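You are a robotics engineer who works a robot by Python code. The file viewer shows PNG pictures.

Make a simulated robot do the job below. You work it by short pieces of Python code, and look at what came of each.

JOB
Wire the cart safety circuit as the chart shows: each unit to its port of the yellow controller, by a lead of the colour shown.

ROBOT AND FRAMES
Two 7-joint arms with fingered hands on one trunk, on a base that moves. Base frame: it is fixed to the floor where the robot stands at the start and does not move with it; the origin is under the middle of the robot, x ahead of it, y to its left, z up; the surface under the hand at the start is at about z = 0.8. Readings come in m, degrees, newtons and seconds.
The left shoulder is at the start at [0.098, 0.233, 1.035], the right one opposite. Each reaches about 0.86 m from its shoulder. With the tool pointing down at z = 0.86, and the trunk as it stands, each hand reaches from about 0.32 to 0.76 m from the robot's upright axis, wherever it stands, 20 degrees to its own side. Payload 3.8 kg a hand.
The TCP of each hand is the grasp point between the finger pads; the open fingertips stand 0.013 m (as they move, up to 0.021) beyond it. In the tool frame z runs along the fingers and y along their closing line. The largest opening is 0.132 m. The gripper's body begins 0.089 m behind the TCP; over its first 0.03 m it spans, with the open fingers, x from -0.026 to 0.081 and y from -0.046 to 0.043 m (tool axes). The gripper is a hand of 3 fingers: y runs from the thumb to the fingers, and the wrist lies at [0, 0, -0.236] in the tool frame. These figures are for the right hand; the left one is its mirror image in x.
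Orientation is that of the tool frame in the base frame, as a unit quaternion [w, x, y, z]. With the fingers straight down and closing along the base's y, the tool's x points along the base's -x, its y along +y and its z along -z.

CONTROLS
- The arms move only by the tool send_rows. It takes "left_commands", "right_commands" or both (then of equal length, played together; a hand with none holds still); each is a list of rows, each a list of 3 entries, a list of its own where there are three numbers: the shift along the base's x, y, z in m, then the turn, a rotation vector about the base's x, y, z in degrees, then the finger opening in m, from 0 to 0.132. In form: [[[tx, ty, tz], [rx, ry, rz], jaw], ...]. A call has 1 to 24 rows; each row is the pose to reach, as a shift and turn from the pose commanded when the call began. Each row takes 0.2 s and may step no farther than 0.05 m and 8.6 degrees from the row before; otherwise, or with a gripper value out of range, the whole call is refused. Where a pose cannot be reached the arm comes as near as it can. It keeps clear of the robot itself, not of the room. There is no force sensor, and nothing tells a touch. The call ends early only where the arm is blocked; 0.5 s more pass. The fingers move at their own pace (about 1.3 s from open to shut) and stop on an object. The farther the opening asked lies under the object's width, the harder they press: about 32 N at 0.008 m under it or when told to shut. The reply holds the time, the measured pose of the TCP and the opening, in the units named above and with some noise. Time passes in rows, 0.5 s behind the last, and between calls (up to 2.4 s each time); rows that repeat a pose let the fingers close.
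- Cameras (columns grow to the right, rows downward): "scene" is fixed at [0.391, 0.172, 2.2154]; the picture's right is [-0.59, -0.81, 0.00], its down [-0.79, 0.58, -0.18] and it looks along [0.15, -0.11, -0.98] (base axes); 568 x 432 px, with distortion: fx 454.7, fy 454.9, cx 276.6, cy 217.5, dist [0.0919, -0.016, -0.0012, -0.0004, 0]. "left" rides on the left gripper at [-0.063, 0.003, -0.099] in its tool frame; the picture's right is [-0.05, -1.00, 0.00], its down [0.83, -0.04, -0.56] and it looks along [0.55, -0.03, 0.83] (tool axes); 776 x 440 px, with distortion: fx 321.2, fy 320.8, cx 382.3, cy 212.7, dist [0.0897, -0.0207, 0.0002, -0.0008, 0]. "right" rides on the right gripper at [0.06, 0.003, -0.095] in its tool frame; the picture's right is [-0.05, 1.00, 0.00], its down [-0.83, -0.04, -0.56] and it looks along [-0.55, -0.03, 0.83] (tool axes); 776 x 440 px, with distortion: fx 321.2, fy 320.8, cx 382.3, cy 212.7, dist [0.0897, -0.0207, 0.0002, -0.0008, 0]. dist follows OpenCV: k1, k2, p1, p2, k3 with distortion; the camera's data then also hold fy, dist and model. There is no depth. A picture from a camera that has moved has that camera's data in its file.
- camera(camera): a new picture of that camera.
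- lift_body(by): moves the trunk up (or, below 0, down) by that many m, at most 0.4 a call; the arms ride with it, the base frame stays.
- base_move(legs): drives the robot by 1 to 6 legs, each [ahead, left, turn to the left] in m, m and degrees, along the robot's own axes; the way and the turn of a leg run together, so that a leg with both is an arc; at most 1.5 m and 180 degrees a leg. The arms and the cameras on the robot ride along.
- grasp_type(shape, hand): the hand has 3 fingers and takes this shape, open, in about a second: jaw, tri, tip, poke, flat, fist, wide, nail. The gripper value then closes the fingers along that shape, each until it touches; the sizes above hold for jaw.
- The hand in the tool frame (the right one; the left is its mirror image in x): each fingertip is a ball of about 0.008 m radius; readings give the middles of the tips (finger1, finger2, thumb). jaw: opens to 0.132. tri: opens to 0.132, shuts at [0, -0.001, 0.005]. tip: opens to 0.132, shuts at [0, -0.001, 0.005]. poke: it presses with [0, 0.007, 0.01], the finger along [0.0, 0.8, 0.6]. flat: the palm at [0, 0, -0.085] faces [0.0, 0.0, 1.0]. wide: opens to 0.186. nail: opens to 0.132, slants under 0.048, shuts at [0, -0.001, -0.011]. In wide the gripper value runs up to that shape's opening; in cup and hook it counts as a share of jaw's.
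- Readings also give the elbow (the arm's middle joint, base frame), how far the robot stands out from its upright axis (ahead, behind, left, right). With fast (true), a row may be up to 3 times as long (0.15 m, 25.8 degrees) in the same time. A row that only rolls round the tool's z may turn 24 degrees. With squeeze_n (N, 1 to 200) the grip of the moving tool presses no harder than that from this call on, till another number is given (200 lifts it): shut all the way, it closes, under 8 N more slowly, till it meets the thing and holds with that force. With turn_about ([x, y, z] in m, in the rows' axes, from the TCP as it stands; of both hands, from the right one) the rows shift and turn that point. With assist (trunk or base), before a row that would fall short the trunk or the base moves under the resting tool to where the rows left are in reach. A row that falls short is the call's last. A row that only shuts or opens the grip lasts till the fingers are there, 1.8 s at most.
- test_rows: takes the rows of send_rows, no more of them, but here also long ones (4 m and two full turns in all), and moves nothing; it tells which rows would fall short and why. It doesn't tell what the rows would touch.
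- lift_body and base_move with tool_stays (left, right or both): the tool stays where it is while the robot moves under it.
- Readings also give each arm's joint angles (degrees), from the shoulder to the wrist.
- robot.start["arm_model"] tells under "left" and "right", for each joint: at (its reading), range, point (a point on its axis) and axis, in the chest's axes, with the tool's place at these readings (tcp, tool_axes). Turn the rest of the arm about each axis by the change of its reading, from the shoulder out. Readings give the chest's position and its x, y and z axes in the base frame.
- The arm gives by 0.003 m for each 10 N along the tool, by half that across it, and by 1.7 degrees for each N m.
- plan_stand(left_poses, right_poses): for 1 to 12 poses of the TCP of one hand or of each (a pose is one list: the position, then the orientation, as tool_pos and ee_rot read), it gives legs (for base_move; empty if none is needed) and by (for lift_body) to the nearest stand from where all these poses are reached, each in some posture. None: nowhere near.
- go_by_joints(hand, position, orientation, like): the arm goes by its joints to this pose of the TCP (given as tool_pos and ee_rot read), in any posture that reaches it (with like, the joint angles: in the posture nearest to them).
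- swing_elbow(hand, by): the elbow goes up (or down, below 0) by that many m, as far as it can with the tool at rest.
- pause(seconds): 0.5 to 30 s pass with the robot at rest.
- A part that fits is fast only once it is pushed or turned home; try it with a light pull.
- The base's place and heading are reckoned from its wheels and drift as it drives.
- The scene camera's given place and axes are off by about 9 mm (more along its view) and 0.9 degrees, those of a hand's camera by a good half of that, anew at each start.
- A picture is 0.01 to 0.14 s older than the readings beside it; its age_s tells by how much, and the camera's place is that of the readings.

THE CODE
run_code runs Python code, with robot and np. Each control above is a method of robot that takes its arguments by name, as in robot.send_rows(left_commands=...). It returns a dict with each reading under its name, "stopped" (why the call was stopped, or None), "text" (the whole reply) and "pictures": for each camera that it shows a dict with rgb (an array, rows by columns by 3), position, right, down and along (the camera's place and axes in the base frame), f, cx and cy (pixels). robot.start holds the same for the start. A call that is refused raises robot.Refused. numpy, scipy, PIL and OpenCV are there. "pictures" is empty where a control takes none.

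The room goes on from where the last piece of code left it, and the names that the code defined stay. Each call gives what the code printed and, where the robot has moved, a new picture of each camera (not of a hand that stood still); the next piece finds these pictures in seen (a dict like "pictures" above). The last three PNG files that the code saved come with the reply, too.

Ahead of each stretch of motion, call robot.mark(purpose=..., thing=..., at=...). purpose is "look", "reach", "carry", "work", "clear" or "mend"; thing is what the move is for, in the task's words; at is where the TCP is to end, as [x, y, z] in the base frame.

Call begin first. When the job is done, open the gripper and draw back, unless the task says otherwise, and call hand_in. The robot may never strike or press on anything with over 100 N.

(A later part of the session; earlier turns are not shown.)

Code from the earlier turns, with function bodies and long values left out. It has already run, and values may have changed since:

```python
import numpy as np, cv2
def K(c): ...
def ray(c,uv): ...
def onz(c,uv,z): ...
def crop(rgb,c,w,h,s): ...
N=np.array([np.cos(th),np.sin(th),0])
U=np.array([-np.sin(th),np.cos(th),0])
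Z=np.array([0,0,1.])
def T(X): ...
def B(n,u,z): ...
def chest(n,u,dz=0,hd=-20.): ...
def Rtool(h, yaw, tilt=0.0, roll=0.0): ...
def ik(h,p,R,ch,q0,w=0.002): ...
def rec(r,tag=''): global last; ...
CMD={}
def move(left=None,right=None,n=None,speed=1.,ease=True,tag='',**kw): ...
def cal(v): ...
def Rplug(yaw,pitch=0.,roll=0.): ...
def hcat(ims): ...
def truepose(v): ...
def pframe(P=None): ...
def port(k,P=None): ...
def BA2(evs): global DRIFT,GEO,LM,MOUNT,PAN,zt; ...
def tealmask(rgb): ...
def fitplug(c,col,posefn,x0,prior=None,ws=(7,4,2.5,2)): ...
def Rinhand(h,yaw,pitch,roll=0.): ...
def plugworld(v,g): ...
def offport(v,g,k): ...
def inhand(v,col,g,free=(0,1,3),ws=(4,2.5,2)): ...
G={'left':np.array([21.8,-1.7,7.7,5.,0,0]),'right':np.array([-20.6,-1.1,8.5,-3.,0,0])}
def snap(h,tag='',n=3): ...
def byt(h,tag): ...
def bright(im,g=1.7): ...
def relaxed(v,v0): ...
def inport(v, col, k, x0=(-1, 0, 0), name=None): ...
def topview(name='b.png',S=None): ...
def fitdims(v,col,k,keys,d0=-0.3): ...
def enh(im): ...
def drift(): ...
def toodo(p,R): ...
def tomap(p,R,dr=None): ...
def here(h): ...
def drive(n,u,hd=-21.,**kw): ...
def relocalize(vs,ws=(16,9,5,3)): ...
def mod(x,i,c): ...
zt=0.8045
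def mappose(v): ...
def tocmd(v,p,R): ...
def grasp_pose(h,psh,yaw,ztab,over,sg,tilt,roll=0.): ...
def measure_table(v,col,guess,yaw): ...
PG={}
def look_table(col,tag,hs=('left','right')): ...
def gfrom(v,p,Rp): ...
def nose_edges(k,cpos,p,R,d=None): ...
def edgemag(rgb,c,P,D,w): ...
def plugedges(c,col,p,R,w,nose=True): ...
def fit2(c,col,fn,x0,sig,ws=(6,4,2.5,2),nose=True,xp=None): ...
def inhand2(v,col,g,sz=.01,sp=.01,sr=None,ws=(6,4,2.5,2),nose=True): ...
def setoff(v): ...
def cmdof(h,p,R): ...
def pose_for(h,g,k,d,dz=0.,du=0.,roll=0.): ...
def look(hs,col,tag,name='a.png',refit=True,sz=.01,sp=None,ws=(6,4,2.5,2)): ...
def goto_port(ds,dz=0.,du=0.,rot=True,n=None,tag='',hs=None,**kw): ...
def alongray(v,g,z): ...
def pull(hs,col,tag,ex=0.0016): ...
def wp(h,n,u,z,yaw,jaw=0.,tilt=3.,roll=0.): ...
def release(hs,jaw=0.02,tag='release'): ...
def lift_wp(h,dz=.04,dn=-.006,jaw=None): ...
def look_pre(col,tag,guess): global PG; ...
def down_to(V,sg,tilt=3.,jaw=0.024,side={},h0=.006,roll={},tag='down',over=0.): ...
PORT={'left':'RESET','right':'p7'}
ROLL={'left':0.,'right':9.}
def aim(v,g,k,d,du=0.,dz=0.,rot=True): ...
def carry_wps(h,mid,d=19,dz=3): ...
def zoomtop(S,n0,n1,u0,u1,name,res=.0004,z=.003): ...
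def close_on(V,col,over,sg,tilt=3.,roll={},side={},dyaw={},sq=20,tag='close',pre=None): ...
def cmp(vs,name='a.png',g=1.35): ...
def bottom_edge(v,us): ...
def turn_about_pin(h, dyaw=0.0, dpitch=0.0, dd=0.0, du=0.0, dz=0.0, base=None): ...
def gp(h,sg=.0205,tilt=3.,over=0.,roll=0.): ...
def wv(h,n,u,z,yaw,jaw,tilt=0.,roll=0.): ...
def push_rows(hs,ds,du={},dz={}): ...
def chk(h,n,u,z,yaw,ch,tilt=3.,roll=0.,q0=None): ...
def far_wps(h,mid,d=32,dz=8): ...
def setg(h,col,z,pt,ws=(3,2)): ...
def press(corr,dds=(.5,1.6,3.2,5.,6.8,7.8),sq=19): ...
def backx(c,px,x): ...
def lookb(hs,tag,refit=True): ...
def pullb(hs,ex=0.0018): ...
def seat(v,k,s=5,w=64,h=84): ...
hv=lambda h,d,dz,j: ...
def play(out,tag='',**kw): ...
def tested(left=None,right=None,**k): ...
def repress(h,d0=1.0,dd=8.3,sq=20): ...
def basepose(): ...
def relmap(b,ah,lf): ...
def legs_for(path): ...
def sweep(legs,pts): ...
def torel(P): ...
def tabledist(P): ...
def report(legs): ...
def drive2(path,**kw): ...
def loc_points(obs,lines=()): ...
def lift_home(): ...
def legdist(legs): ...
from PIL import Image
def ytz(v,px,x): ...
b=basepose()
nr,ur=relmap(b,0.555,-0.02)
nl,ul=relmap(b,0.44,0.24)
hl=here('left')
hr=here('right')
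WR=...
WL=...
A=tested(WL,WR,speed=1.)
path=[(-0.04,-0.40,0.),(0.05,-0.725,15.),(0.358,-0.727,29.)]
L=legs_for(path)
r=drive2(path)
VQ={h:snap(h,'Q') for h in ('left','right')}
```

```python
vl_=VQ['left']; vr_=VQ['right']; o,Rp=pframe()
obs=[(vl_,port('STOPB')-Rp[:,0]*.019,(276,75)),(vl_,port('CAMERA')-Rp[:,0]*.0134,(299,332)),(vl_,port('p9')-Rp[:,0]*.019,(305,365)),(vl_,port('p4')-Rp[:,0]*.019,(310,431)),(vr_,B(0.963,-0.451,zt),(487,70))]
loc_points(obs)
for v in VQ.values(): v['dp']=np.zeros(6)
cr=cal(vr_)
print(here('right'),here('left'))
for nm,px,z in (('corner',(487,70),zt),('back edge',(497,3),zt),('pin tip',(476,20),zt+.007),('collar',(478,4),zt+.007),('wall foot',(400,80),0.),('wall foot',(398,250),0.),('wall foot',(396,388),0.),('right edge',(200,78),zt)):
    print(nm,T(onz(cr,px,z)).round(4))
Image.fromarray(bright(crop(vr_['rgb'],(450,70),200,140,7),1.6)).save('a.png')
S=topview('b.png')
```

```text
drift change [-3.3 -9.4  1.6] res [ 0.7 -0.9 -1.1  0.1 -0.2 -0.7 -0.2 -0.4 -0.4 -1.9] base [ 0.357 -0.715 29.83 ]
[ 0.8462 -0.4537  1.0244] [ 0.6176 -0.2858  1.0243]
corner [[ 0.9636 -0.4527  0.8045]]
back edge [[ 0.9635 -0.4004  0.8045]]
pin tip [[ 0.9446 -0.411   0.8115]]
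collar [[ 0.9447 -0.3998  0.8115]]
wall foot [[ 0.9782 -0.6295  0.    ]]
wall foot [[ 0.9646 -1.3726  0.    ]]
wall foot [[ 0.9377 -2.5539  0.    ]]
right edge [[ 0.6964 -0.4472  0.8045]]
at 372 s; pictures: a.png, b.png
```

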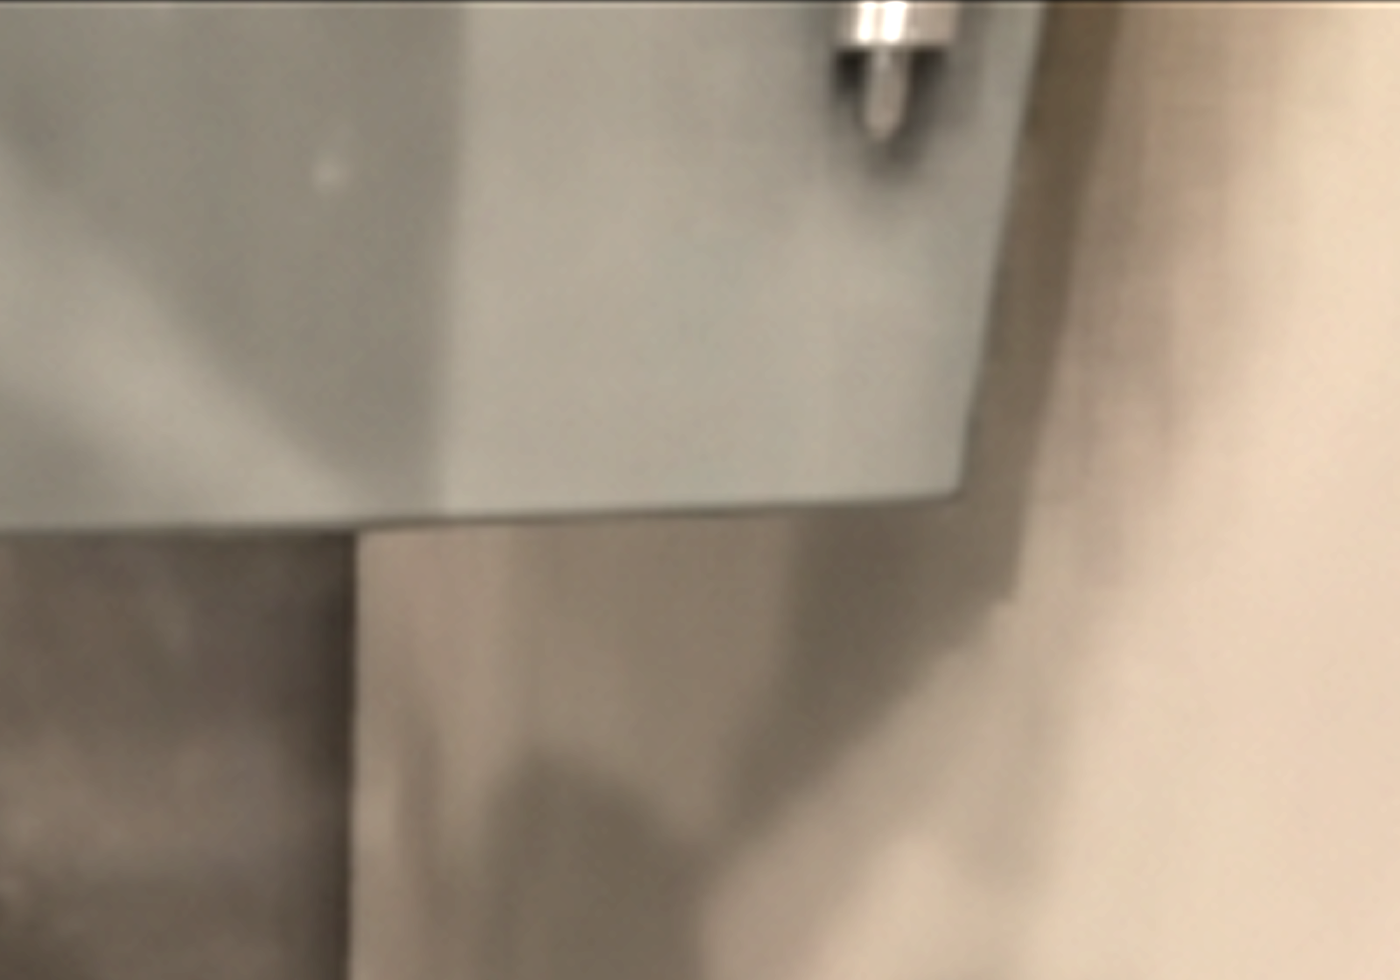

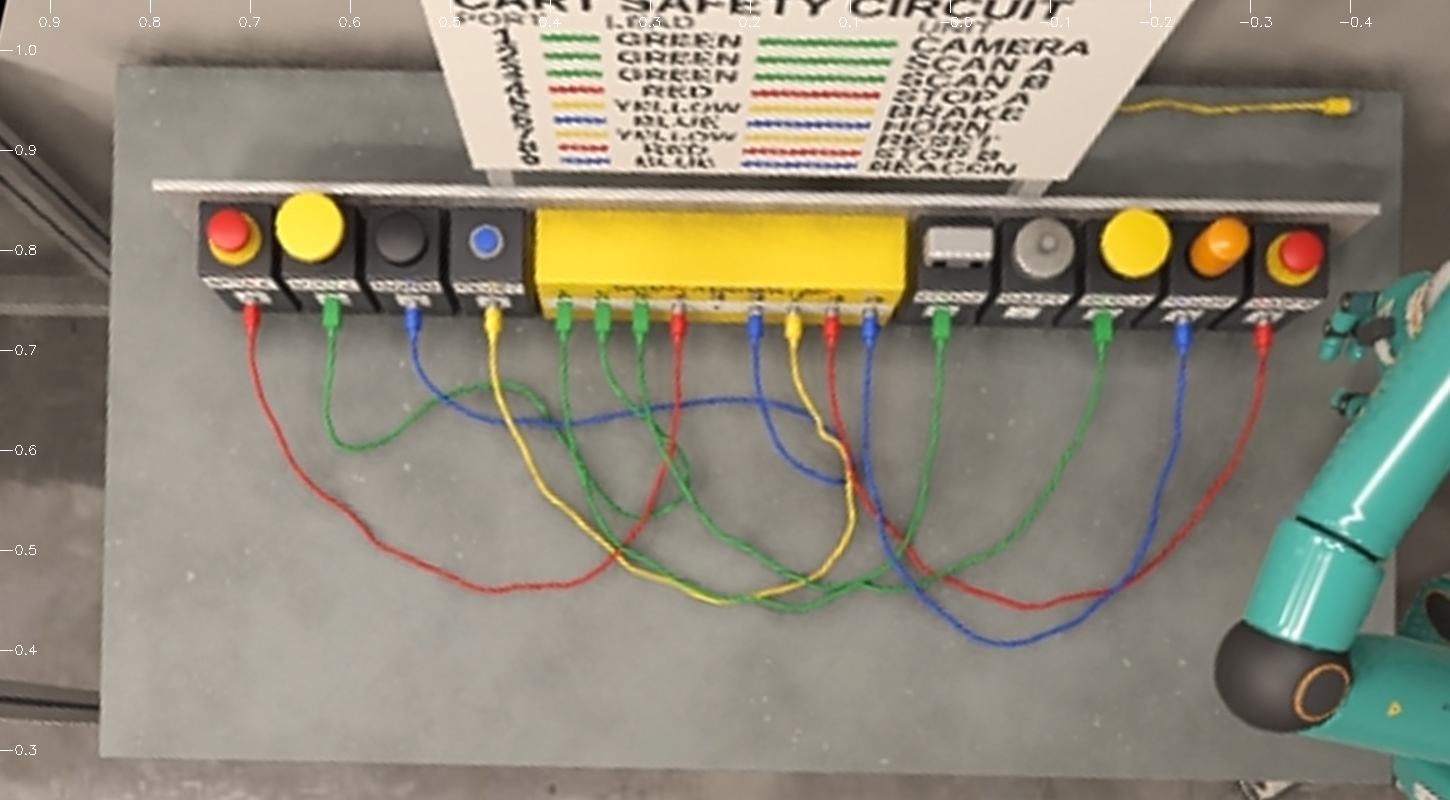

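```python
h='right'
print(last['right_fingertips'],last['right_opening'])
def hook_pose(ps,y,th_=20.,sg=.0165,hth=.0085,j=.013,tilt=1.):
    R=Rtool('right',y,tilt,th_); f_=Rplug(y)[:,0]; w=np.cross(Z,f_)   # w: toward the wall
    F=R@[0,j/2+.008,.005]; Th=R@[0,-j/2-.009,.004]
    dz=hth+(F-Th)[2]-.00725; dx=np.sqrt(max(.01525**2-dz**2,0)); gap=(F-Th)@w-dx-.0152
    th_pos=ps-f_*sg-w*(.0152+gap/2); th_pos[2]=zt+hth
    p=th_pos-Th
    kn=p+R@[0,j/2+.008+.028,-.040]
    print('alpha %.0f gap %.1f knuckle n %.4f'%(np.degrees(np.arctan2(dz,dx)),gap*1e3,T(kn)[0]+.0105))
    return p,R
ps0=B(0.9446,-0.4015,zt+.00725)
p,R=hook_pose(ps0,-90.)
print(T(p))
ph=p-R[:,2]*.045
WR=[wp(h,0.885,-0.415,0.985,-90,0.015,0,11),wp(h,0.912,-0.39,0.915,-90,0.013,1,18),(*cmdof(h,ph,R),0.013)]
A=tested(None,WR,speed=.7)
robot.mark(purpose='reach',thing='yellow lead, near plug by the wall',at=[float(x) for x in cmdof(h,p,R)[0]])
r=play(A,'pre'); print(r['right_fingertips'],T(tomap(np.array(r['right_elbow']),np.eye(3))[0]))
V=look_pre('yellow','pre',{h:(B(0.9446,-0.383,zt+.007),-90)})
```

```text
[[0.0121, 0.0166, 0.0054], [-0.0127, 0.0175, 0.0049], [0.0003, -0.0174, 0.004]] 0.0196
alpha 44 gap 2.3 knuckle n 0.9782
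[ 0.9414 -0.3849  0.8221]
pre right rows 8 cmd [ 0.9281 -0.3921  0.8643] read [ 0.9278 -0.3917  0.8636] open 0.0119 q [132.  27. -91.  59.  88. -85.  90.]
[[0.0126, 0.0151, 0.0051], [-0.0121, 0.0148, 0.0055], [-0.0005, -0.0158, 0.0043]] [ 0.8151 -0.6768  1.1071]
  right on table [ 942.8 -400.2  811.8] -90.3 free [ 944.3 -403.1  805.9  -91.1] tool [ 925.9 -383.6  864.3]
at 374 s; pictures: scene, right, a.png
```

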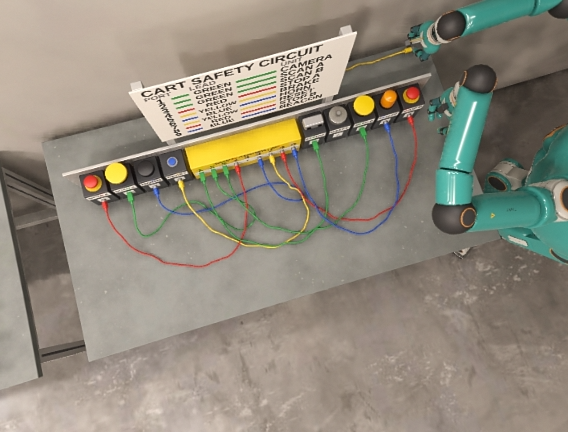

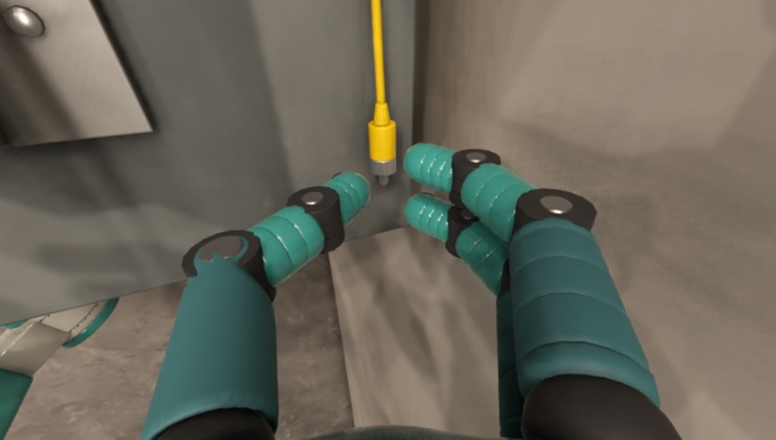

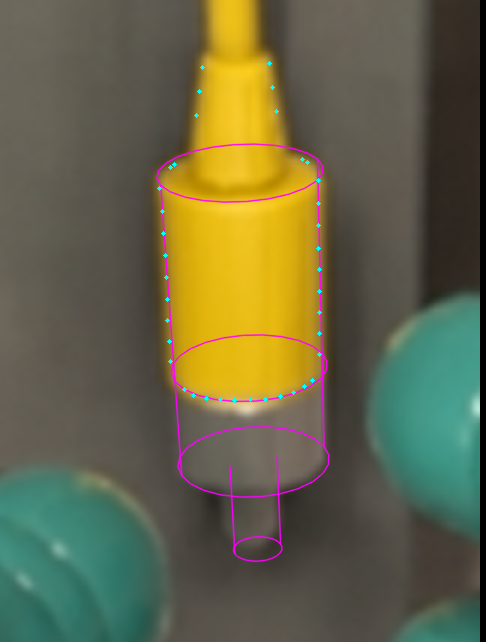

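```python
v=V['right']; c2=cal(v); c1=cal(VQ['right'])
def tri(obs):
    A_=np.zeros((3,3)); b_=np.zeros(3); L=[]
    for c,px in obs:
        d=np.array(ray(c,px)).reshape(-1); d/=np.linalg.norm(d); P=np.eye(3)-np.outer(d,d); A_+=P; b_+=P@c['position']; L.append((P,np.array(c['position'])))
    x=np.linalg.solve(A_,b_); return x,[round(float(np.linalg.norm(P@(x-p))*1e3),1) for P,p in L]
Image.fromarray(hcat([bright(crop(v['rgb'],(385,175),60,80,10),1.8),bright(crop(VQ['right']['rgb'],(477,40),60,80,10),1.5)])).save('a.png')
x,e=tri([(c1,(475.3,19.6)),(c2,(384.2,184.6))]); print('pin tip',T(x).round(4),e)
for nm,px,z in (('back edge',(415,5),zt),('back edge',(413,135),zt),('right edge',(345,237),zt),('right edge',(150,289),zt),('wall foot',(329,256),0.),('wall foot',(353,420),0.),('plate corner',(153,132),zt+.004),('screw',(24,22),zt+.005)):
    print(nm,T(onz(c2,px,z)).round(4))
print(T(truepose(v)[0]-v['cmd'][0])*1e3, last['right_tool_pos'], CMD['right'][0])
```

```text
pin tip [ 0.9438 -0.4107  0.8101] [0.6, 0.6]
back edge [[ 0.9645 -0.324   0.8045]]
back edge [[ 0.9642 -0.3856  0.8045]]
right edge [[ 0.9161 -0.4466  0.8045]]
right edge [[ 0.8065 -0.4476  0.8045]]
wall foot [[ 0.9684 -1.166   0.    ]]
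wall foot [[ 0.9331 -2.4828  0.    ]]
plate corner [[ 0.8425 -0.3624  0.8085]]
screw [[ 0.8237 -0.3225  0.8095]]
[-0.0916  0.5969 -0.0102] [0.7379, -0.6854, 0.8636] [ 0.7381 -0.6859  0.8643]
at 374 s; pictures: a.png
```

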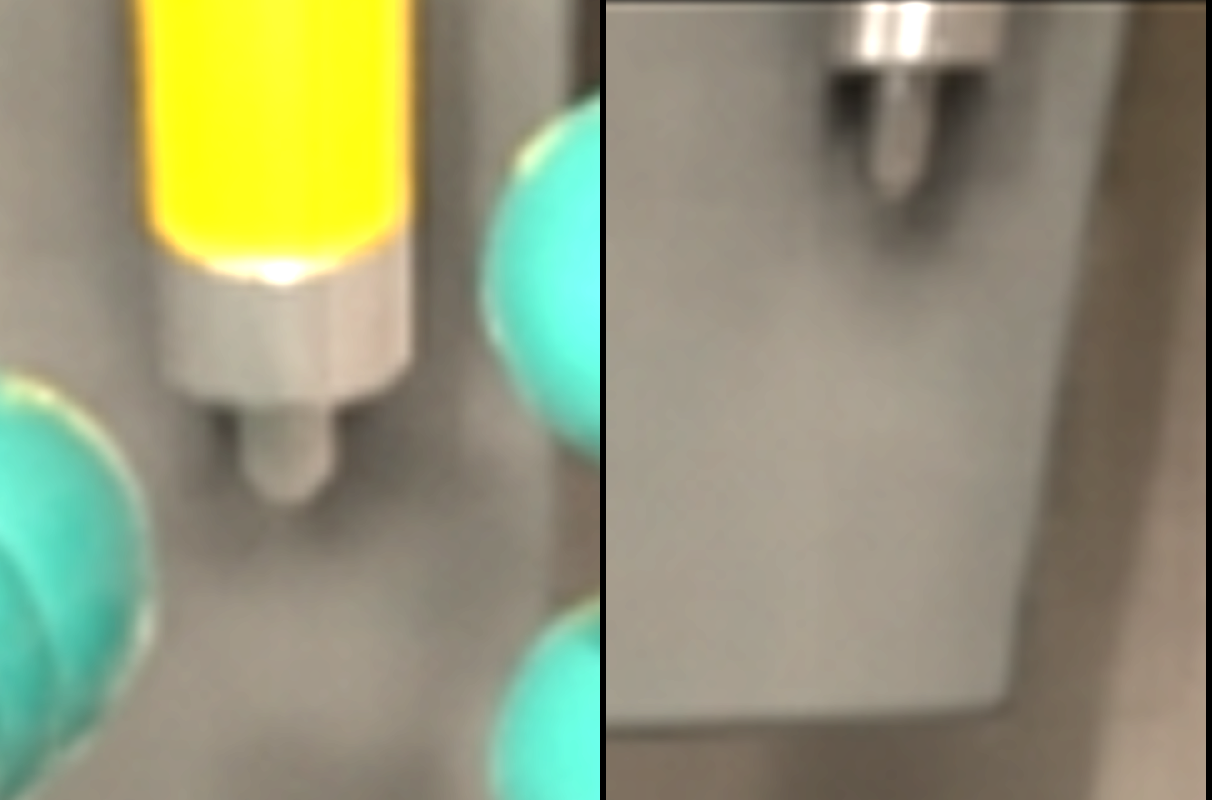

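```python
ps,y,_=V[h]['plug']; ps=ps+N*.0004-U*.0006
p,R=hook_pose(ps,y); p=p-Z*.002
pc,Rc=tocmd(V[h],p,R); setoff(V[h])
r=move(right=[(pc-Rc[:,2]*.012,Rc,0.013),(pc,Rc,0.013)],n=5,tag='hook'); print(r['right_fingertips'])
V=look_table('yellow','hook',(h,)); v=V[h]
print('tool-cmd',T(truepose(v)[0]-v['cmd'][0])*1e3)
pt,Rt=mappose(v)
for t in r['right_fingertips']: print((T(pt+Rt@np.array(t))*1e3).round(1))
```

```text
alpha 44 gap 2.3 knuckle n 0.9768
hook right rows 5 cmd [ 0.9423 -0.3933  0.8201] read [ 0.9424 -0.3928  0.8199] open 0.0116 q [128.  26. -94.  57.  87. -81.  90.]
[[0.0126, 0.0151, 0.0051], [-0.0121, 0.0148, 0.0055], [-0.0003, -0.0153, 0.0039]]
  right on table [ 943.  -401.2  811.8] -91.8 free [ 943.9 -402.8  809.5  -91.4] tool [ 940.  -384.3  822.3]
tool-cmd [-0.1927  0.5836  2.2405]
[ 956.  -371.8  822.5]
[ 955.7 -396.5  822.4]
[ 926.9 -384.6  813.4]
at 375 s; pictures: scene, right, a.png
```

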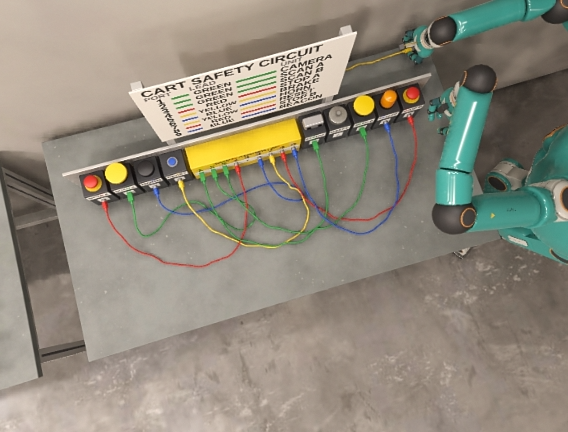

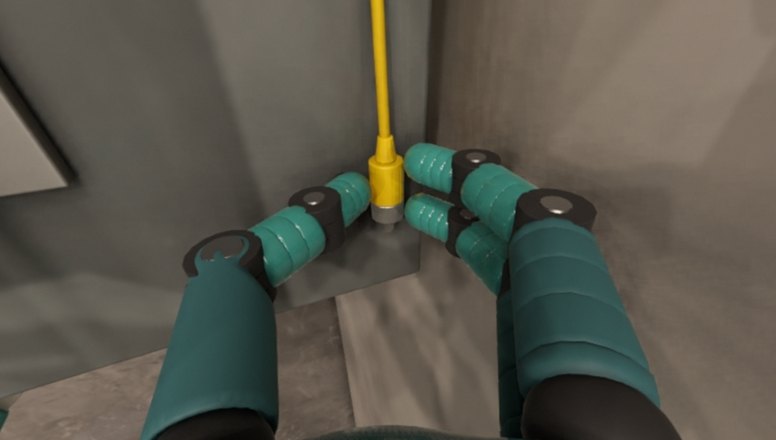

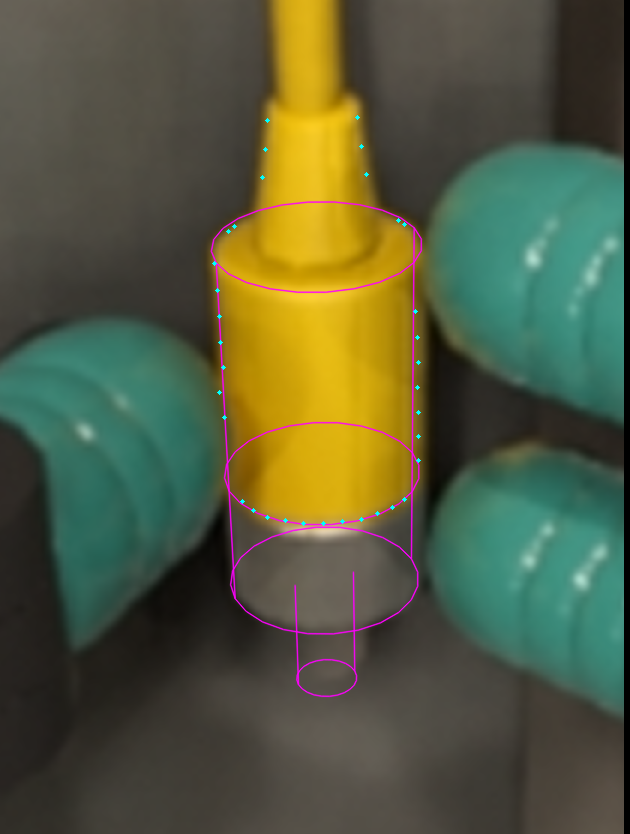

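```python
p,R,j=CMD[h]
e=p-N*.043+U*.002+Z*.0006
robot.mark(purpose='work',thing='draw the yellow plug away from the wall',at=[float(x) for x in e])
r=move(right=[(e,R,j)],n=6,tag='rake'); print(r['right_fingertips'])
PG[h]=(V[h]['plug'][0]-N*.0415+U*.003,-95.)
V=look_table('yellow','rake',(h,)); v=V[h]
print('tool-cmd',T(truepose(v)[0]-v['cmd'][0])*1e3)
pt,Rt=mappose(v)
for t in r['right_fingertips']: print((T(pt+Rt@np.array(t))*1e3).round(1))
```

```text
rake right rows 6 cmd [ 0.8993 -0.3913  0.8207] read [ 0.9003 -0.391   0.8214] open 0.0146 q [129.  26. -93.  66.  86. -82.  98.]
[[0.0114, 0.0185, 0.0067], [-0.011, 0.0158, 0.0046], [-0.0005, -0.0177, 0.0041]]
  right on table [ 910.5 -398.   811.8] -95.6 free [ 911.  -399.2  809.9  -95.9] tool [ 898.5 -381.7  824.3]
tool-cmd [1.4133 2.4386 3.6772]
[ 918.3 -370.5  824.4]
[ 914.8 -392.9  825.7]
[ 883.3 -382.3  814.4]
at 377 s; pictures: scene, right, a.png
```

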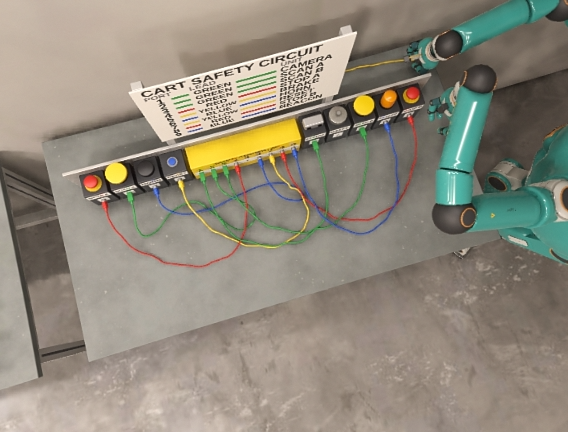

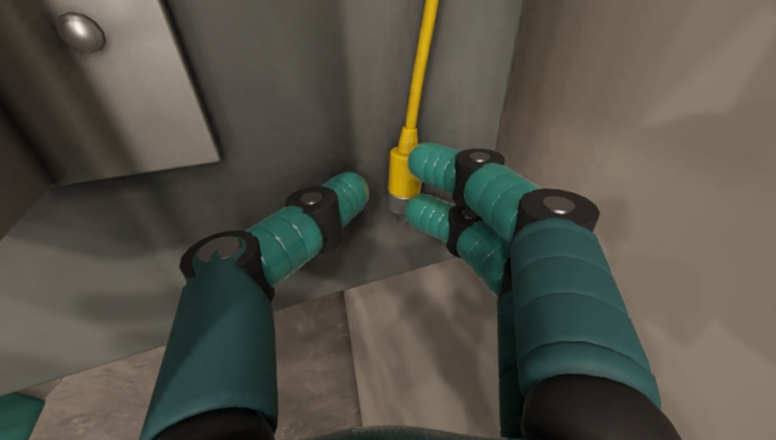

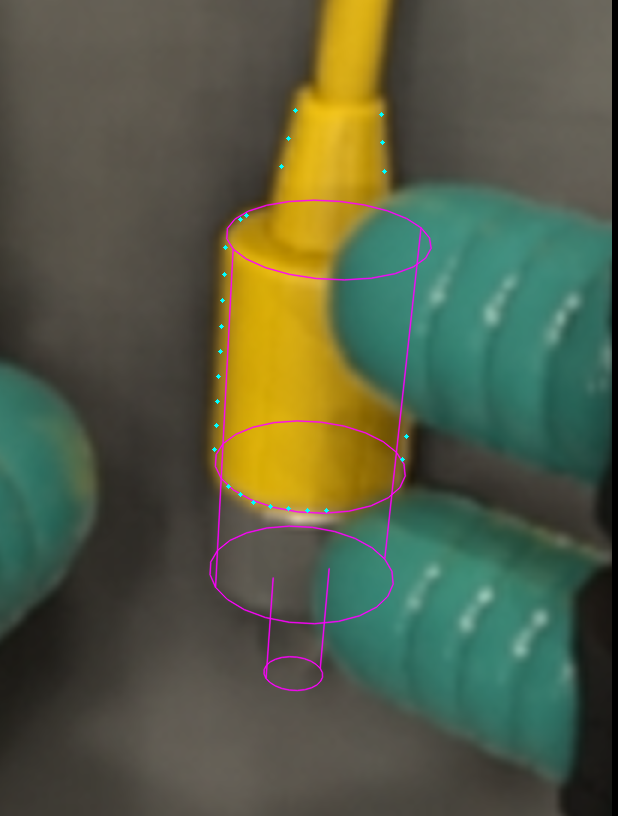

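```python
ps,y,_=V[h]['plug']
def fpose(y,th_,j,dw,zf,sg,tilt):
    R=Rtool('right',y,tilt,th_); f_=Rplug(y)[:,0]; w=np.cross(Z,f_)
    Fp=ps-f_*sg+w*dw; Fp[2]=zf; p=Fp-R@[0,j/2+.008,.005]
    print(T(p).round(4),'thumb',T(p+R@[0,-j/2-.009,.004]).round(4),'knuckle n %.3f'%(T(p+R@[0,j/2+.036,-.04])[0]+.0105))
    return (*cmdof('right',p,R),j)
WR=[fpose(-92.5,17,.017,.0115,.824,.018,1.5),fpose(-94,10,.021,.0172,.820,.0195,2.5),fpose(-95,3,.022,.0192,.8168,.0203,3.)]
A=tested(None,WR,n=5)
robot.mark(purpose='reach',thing='yellow lead, near plug',at=[float(x) for x in WR[-1][0]])
r=play(A,'upright'); print(r['right_fingertips'])
PG[h]=(ps+N*.002,y)
V=look_table('yellow','tab',(h,)); v=V[h]
print('tool-cmd',T(truepose(v)[0]-v['cmd'][0])*1e3)
pt,Rt=mappose(v)
for t in r['right_fingertips']: print((T(pt+Rt@np.array(t))*1e3).round(1))
```

```text
[ 0.9055 -0.3796  0.824 ] thumb [ 0.89   -0.3791  0.815 ] knuckle n 0.947
[ 0.91   -0.3782  0.8217] thumb [ 0.8915 -0.3771  0.8144] knuckle n 0.959
[ 0.9122 -0.3775  0.8208] thumb [ 0.8925 -0.376   0.8158] knuckle n 0.968
upright right rows 5 cmd [ 0.9146 -0.3856  0.8208] read [ 0.9149 -0.3879  0.8199] open 0.0213 q [126.  18. -85.  35.  97. -90.  78.]
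[[0.0121, 0.0175, 0.0041], [-0.0116, 0.0192, 0.0058], [-0.0004, -0.0205, 0.0031]]
  right on table [ 918.1 -398.4  811.8] -96.3 free [ 917.9 -401.1  808.1  -96.4] tool [ 913.7 -378.6  821.4]
tool-cmd [ 1.3883 -0.5545  0.5695]
[ 932.5 -368.4  817.6]
[ 932.  -392.2  817.1]
[ 893.5 -377.3  817.3]
at 379 s; pictures: scene, right, a.png
```

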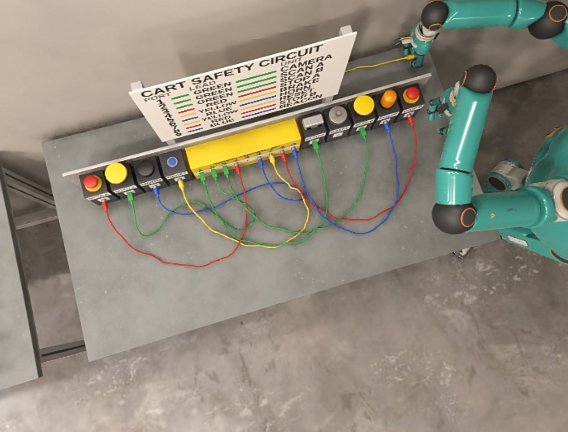

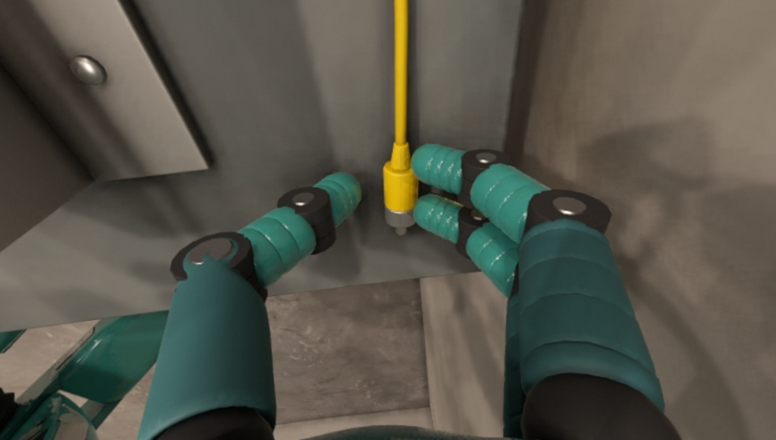

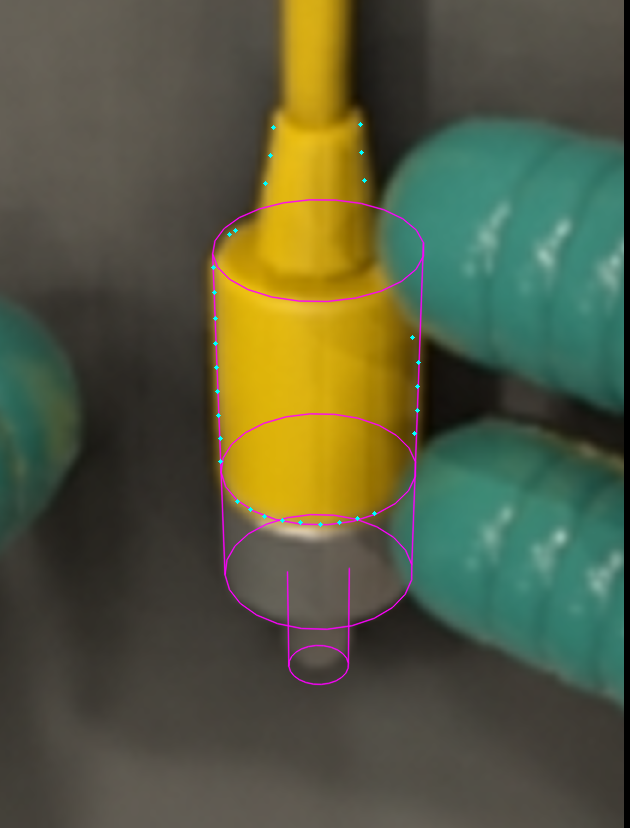

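```python
ps,y,pf=V[h]['plug']; f_=Rplug(y)[:,0]; w=np.cross(Z,f_)
pt,Rt=mappose(V[h]); mid=pt+Rt@[0,-.0005,.005]; off=(ps-mid)@w; print(off)
V[h]['plug']=(ps-w*(off-.001)+f_*.0006,y,pf)
V2=close_on(V,'yellow',0.0032,0.0203,3.,roll={'right':2.5},sq=8); VC=dict(V2)
```

```text
0.006728285657598646
close right rows 4 cmd [ 0.9158 -0.385   0.8144] read [ 0.9156 -0.3847  0.815 ] open 0.0105 q [125.  16. -85.  31.  97. -90.  77.]
  right [[0.0116, 0.0121, 0.0041], [-0.0126, 0.0139, 0.0051], [-0.0006, -0.0114, 0.0039]] expected [-22.    1.4   5.7  -0.4   2.8  -2.7] fit [-20.5  -0.4   5.7  -4.9   2.8  -2.7] free z [-22.8   8.8] 0.9 tool z 816.1 read z 0.815 tool-cmd [-0.3  1.4  1.7] before [ 1.4 -0.6  0.6]
at 383 s; pictures: scene, right, a.png
```

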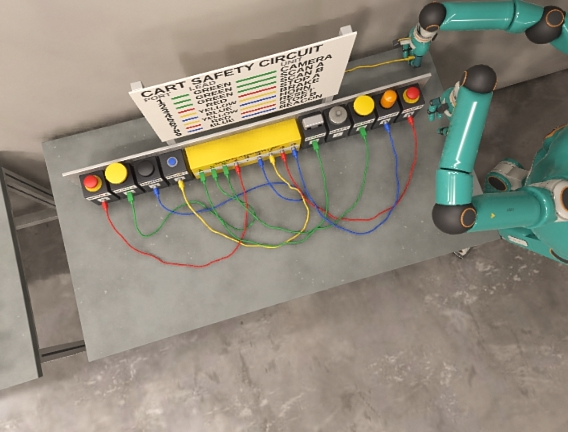

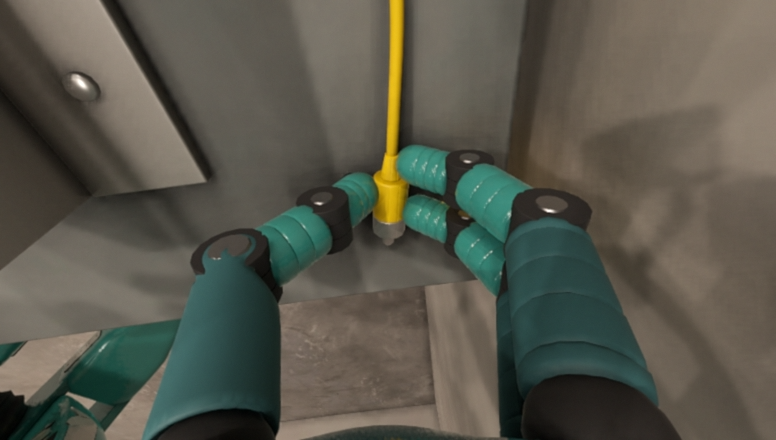

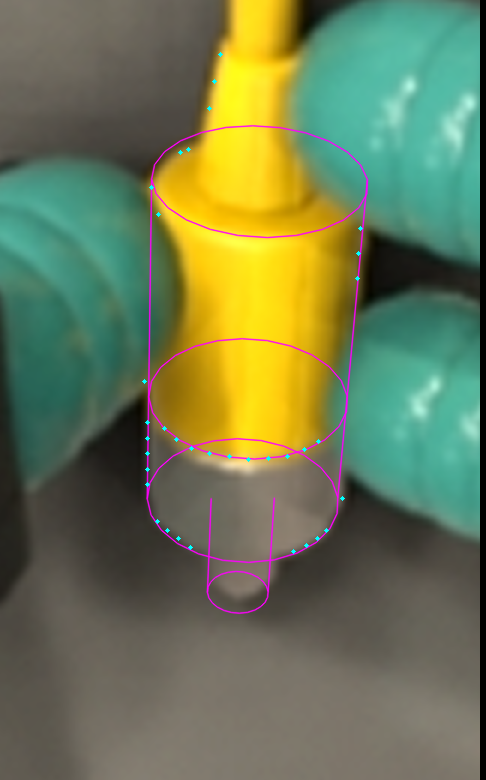

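```python
g=alongray(VC[h],G[h],6.9); g[4]=3.; g[5]=0.; G[h],_,_=inhand2(VC[h],'yellow',g,ws=(4,2.5,2)); print(G[h].round(1))
PORT.update(left='p5',right='BRAKE'); ROLL.update(left=0.,right=0.)
p,R,_=CMD[h]
robot.mark(purpose='carry',thing='yellow lead, drawing it out from behind the panel',at=[float(x) for x in wp(h,0.85,-1.03,0.90,-90)[0]])
WR=[(p+Z*.016-U*.006-N*.002,R,0.),wp(h,0.893,-0.47,0.86,-93,0,3,3),wp(h,0.868,-0.68,0.885,-91,0,3,3),wp(h,0.852,-0.93,0.895,-91,0,3,3)]
WL=[wp('left',0.625,-0.29,1.024,89,0.024,0),wp('left',0.66,-0.315,1.024,88,0.024,0),wp('left',0.76,-0.38,1.02,88,0.024,0),wp('left',0.86,-0.39,0.98,89,0.024,2)]
A=tested(WL,WR,speed=.65)
print([round(float(np.linalg.norm((a[0]-b[0])[:2])),2) for a,b in zip(A['left'],A['right'])])
A[h]=[[p+Z*.002,R,0.]]+A[h]; A['left']=[list(CMD['left'])]+A['left']
r=play(A,'draw'); print(r['right_fingertips'],T(tomap(np.array(r['right_elbow']),np.eye(3))[0]))
v=snap(h,'draw'); cmp([VC[h],v],'a.png')
```

```text
[-21.5  -0.4   6.9  -4.9   3.   -0. ]
[0.3, 0.29, 0.28, 0.28, 0.28, 0.27, 0.27, 0.28, 0.28, 0.29, 0.31, 0.32, 0.34, 0.36, 0.39, 0.41, 0.44, 0.46, 0.49, 0.52, 0.54]
draw left rows 22 cmd [ 0.8619 -0.3958  0.98  ] read [ 0.8632 -0.3969  0.9816] open 0.0232 q [ 139.   37.  -82.   60.  107. -100.   23.]
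draw right rows 22 cmd [ 0.8353 -0.9348  0.8944] read [ 0.8337 -0.9341  0.8923] open 0.0096 q [124. 130. -85. 134. 104. -92.  62.]
[[0.0117, 0.0121, 0.0046], [-0.0126, 0.0139, 0.0051], [-0.0006, -0.0114, 0.0039]] [ 0.6667 -1.1652  1.1148]
at 390 s; pictures: scene, right, left, a.png
```

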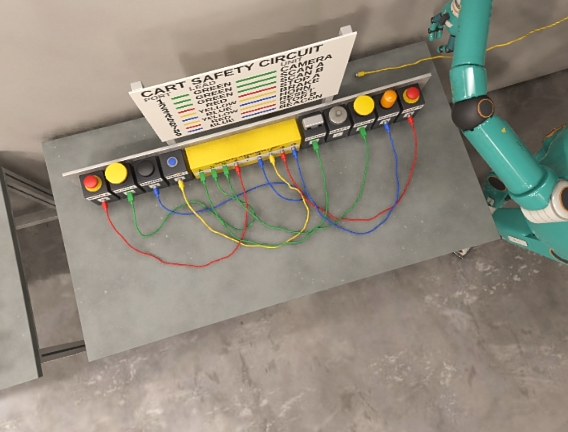

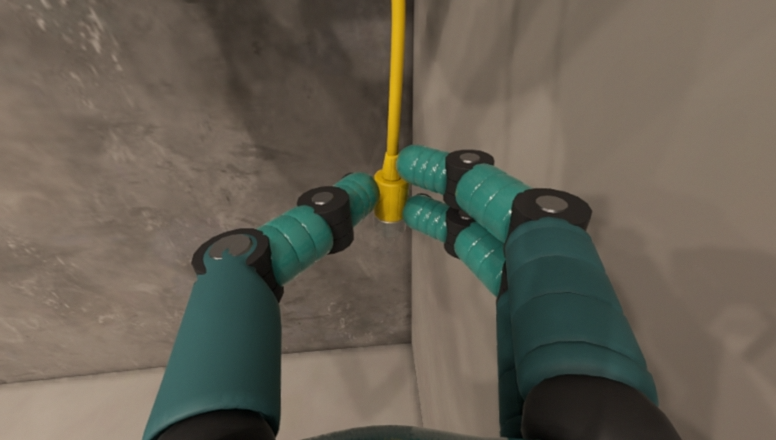

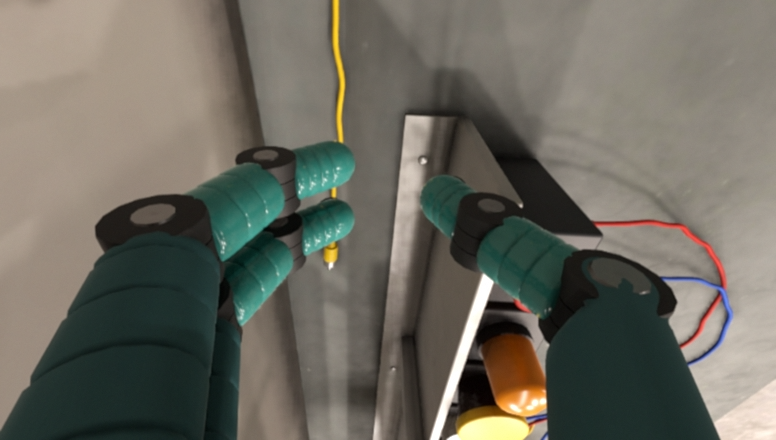

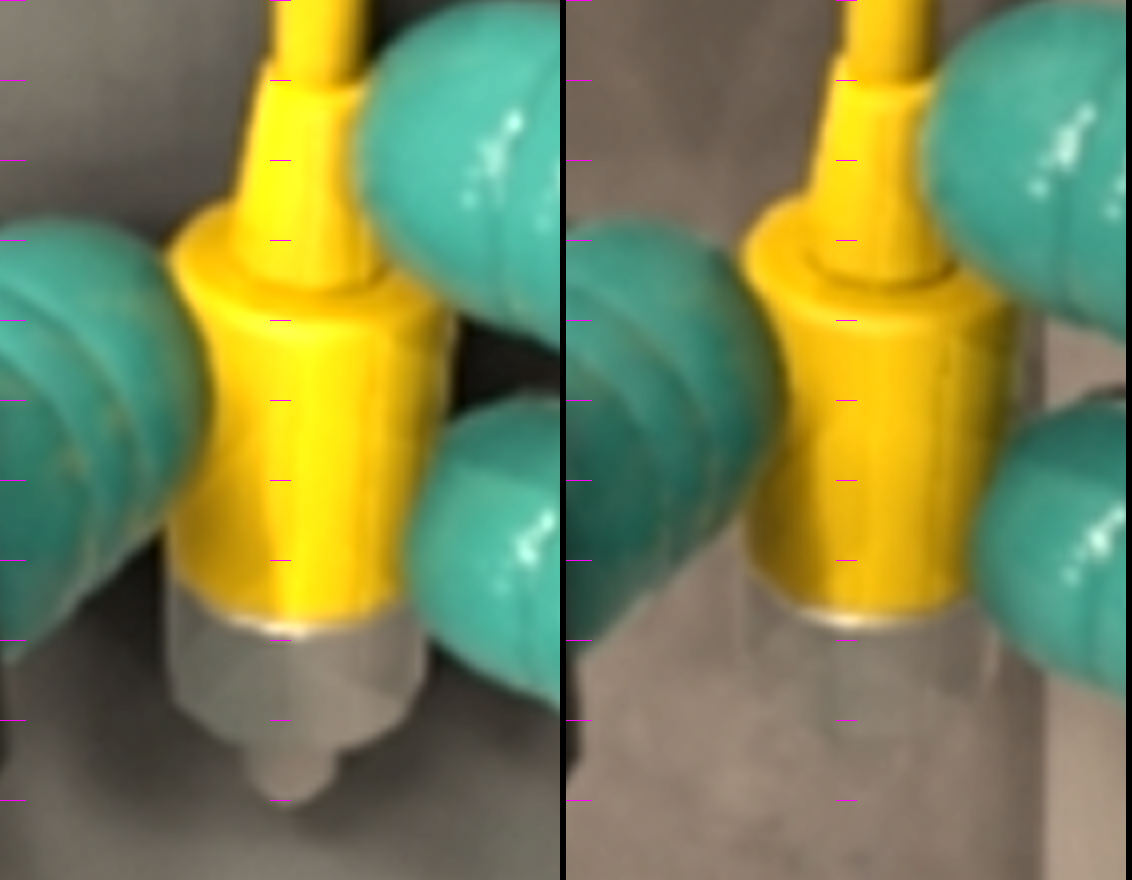

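```python
vl=snap('left','x'); vl['dp']=np.zeros(6); cl=cal(vl)
for nm,px,z in (('far plug',(331,253),zt+.007),('cord',(334,192),zt+.0025),('cord',(339,135),zt+.0025),('cord',(342,85),zt+.0025),('cord',(335,40),zt+.0025),('cord',(335,2),zt+.0025),('back edge',(238,2),zt),('back edge',(264,145),zt),('plate corner',(405,115),zt+.004),('screw',(423,160),zt+.005)):
    print(nm,T(onz(cl,px,z)).round(4))
S=topview('b.png')
for e in [(0.83,-1.04,0.90,-93),(0.80,-1.04,0.90,-96),(0.77,-1.03,0.90,-98),(0.74,-1.03,0.90,-100)]:
    try:
        tested(None,[wp('right',*e,0,3,3)]); print(e,'ok')
    except AssertionError as ex: print(e,str(ex)[:300])
```

```text
far plug [[ 0.9138 -0.2075  0.8115]]
cord [[ 0.9072 -0.2846  0.807 ]]
cord [[ 0.8996 -0.3434  0.807 ]]
cord [[ 0.8952 -0.3849  0.807 ]]
cord [[ 0.8989 -0.4155  0.807 ]]
cord [[ 0.8976 -0.438   0.807 ]]
back edge [[ 0.9645 -0.4341  0.8045]]
back edge [[ 0.9671 -0.3299  0.8045]]
plate corner [[ 0.8434 -0.3637  0.8085]]
screw [[ 0.8238 -0.3236  0.8095]]
(0.83, -1.04, 0.9, -93) right hand would fall short: row 4 (row 4: joint 2 at its end (1 is at the shoulder); short by 0.012 m and 0.0 degrees; another posture of the arm reaches the last pose; with assist the robot looks for a place from which the rows are in reach)
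right fingertips at the last pose, as now bent (base fra
(0.8, -1.04, 0.9, -96) right hand would fall short: row 3, 4 (row 3: joint 2 at its end (1 is at the shoulder); short by 0.015 m and 1.0 degrees; another posture of the arm reaches the last pose; with assist the robot looks for a place from which the rows are in reach)
right fingertips at the last pose, as now bent (base 
(0.77, -1.03, 0.9, -98) right hand would fall short: row 3, 4 (row 3: joint 2 at its end (1 is at the shoulder); short by 0.027 m and 2.0 degrees; another posture of the arm reaches the last pose; with assist the robot looks for a place from which the rows are in reach)
right fingertips at the last pose, as now bent (base 
(0.74, -1.03, 0.9, -100) right hand would fall short: row 3, 4, 5 (row 3: joint 2, 4 at its end (1 is at the shoulder); short by 0.012 m and 1.0 degrees; another posture of the arm reaches the last pose; with assist the robot looks for a place from which the rows are in reach)
right fingertips at the last pose, as now bent
at 390 s; pictures: scene, b.png
```

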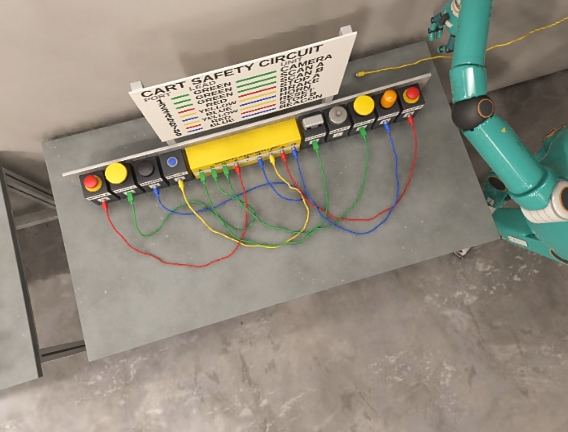

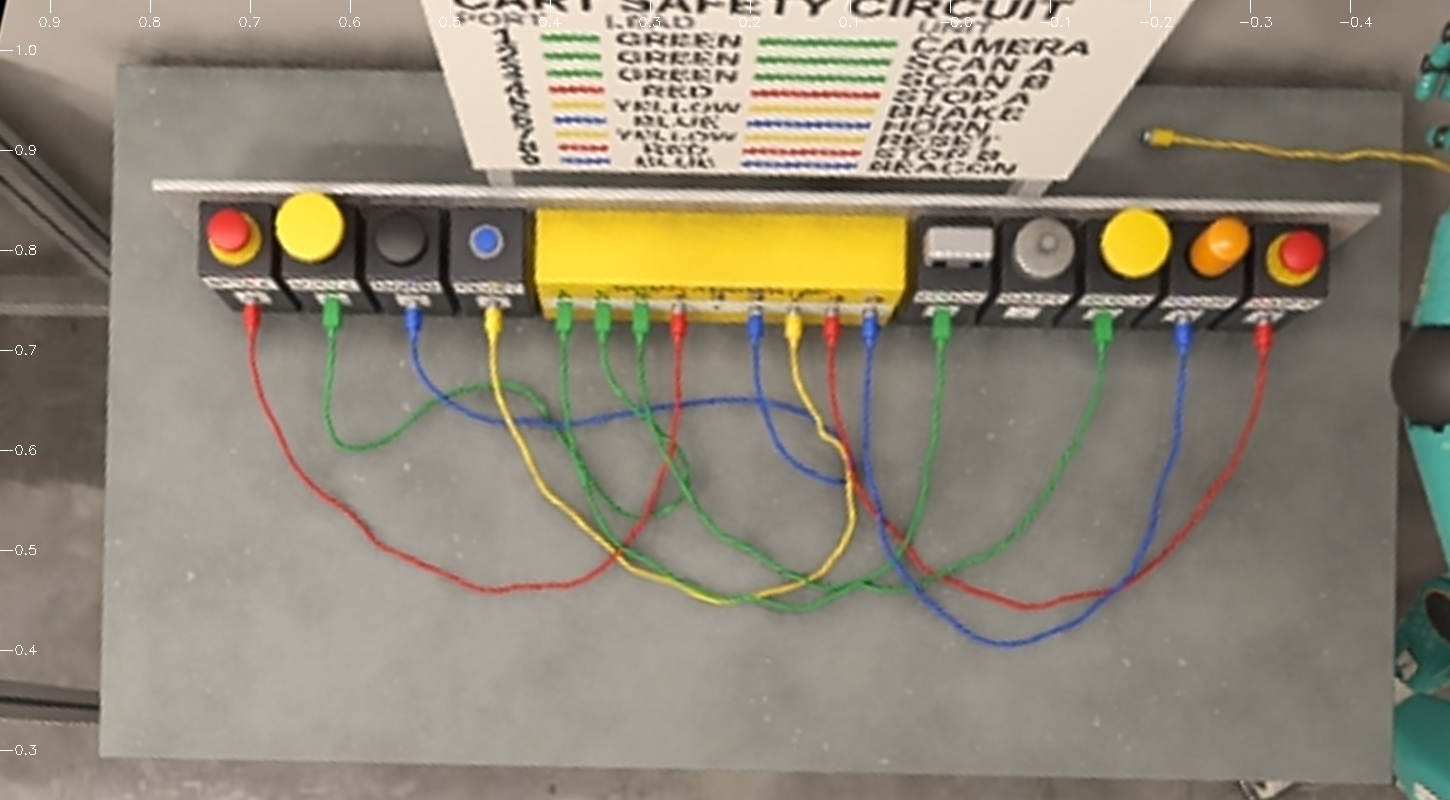

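```python
for e in [(0.86,-1.04,0.90,-91),(0.87,-1.05,0.90,-91),(0.88,-1.06,0.90,-90),(0.87,-1.05,0.94,-91),(0.88,-1.075,0.995,-88),(0.865,-1.05,1.0,-88)]:
    try:
        tested(None,[wp('right',*e,0,3,3)]); print(e,'ok')
    except AssertionError as ex: print(e,str(ex)[:150])
for e in [(0.903,-0.33),(0.905,-0.30),(0.908,-0.27),(0.91,-0.24)]:
    try:
        tested([wp('left',0.89,-0.37,0.9,86,0.024,3,-2),wp('left',*e,0.814,85,0.024,3,-2)],None); print(e,'ok')
    except AssertionError as ex: print(e,str(ex)[:150])
```

```text
(0.86, -1.04, 0.9, -91) ok
(0.87, -1.05, 0.9, -91) ok
(0.88, -1.06, 0.9, -90) ok
(0.87, -1.05, 0.94, -91) ok
(0.88, -1.075, 0.995, -88) ok
(0.865, -1.05, 1.0, -88) ok
(0.903, -0.33) ok
(0.905, -0.3) ok
(0.908, -0.27) ok
(0.91, -0.24) ok
at 390 s; pictures: scene
```

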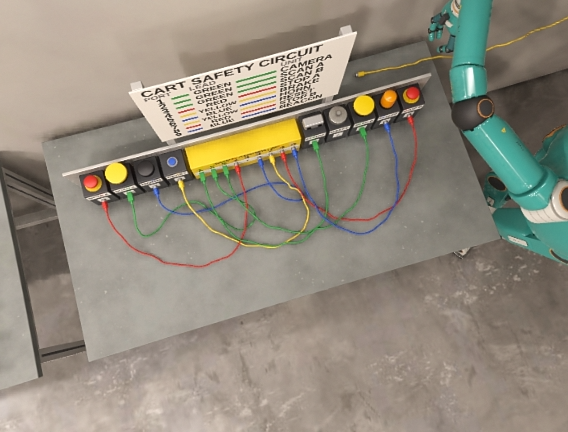

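```python
WR=[wp('right',0.866,-1.048,0.90,-91,0,3,3)]
WL=[wp('left',0.895,-0.365,0.895,86,0.022,3,-2)]
A=tested(WL,WR,speed=.55)
r=play(A,'draw'); print(r['right_fingertips'])
vl=snap('left','x'); vl['dp']=np.zeros(6)
rgb=vl['rgb'].astype(int); m=(rgb[...,0]>150)&(rgb[...,1]>110)&(rgb[...,2]<70); m[:, :300]=0; m[:,460:]=0
wd=m.sum(1); ys=np.where(wd>0.7*wd.max())[0]; yy=ys.mean(); xx=np.where(m[int(yy)])[0].mean(); g=onz(cal(vl),(xx,yy),zt+.007)[0]; print(xx,yy,T(g))
V=look_pre('yellow','pre',{'left':(g,85)})
```

```text
draw left rows 6 cmd [ 0.8977 -0.372   0.895 ] read [ 0.8972 -0.3724  0.8951] open 0.0232 q [131.  35. -84.  56. 101. -92.  16.]
draw right rows 6 cmd [ 0.8455 -1.0531  0.8994] read [ 0.8449 -1.0555  0.8981] open 0.0096 q [123. 144. -88. 122. 101. -93.  36.]
[[0.0117, 0.0121, 0.0046], [-0.0126, 0.0139, 0.0051], [-0.0003, -0.0106, 0.0035]]
374.6842105263158 140.5 [ 0.9038 -0.3517  0.8115]
  left on table [ 904.5 -336.5  811.8] 85.7 free [ 904.6 -333.7  805.9   86.1] tool [ 894.8 -365.9  896.2]
at 394 s; pictures: scene, right, left, a.png
```

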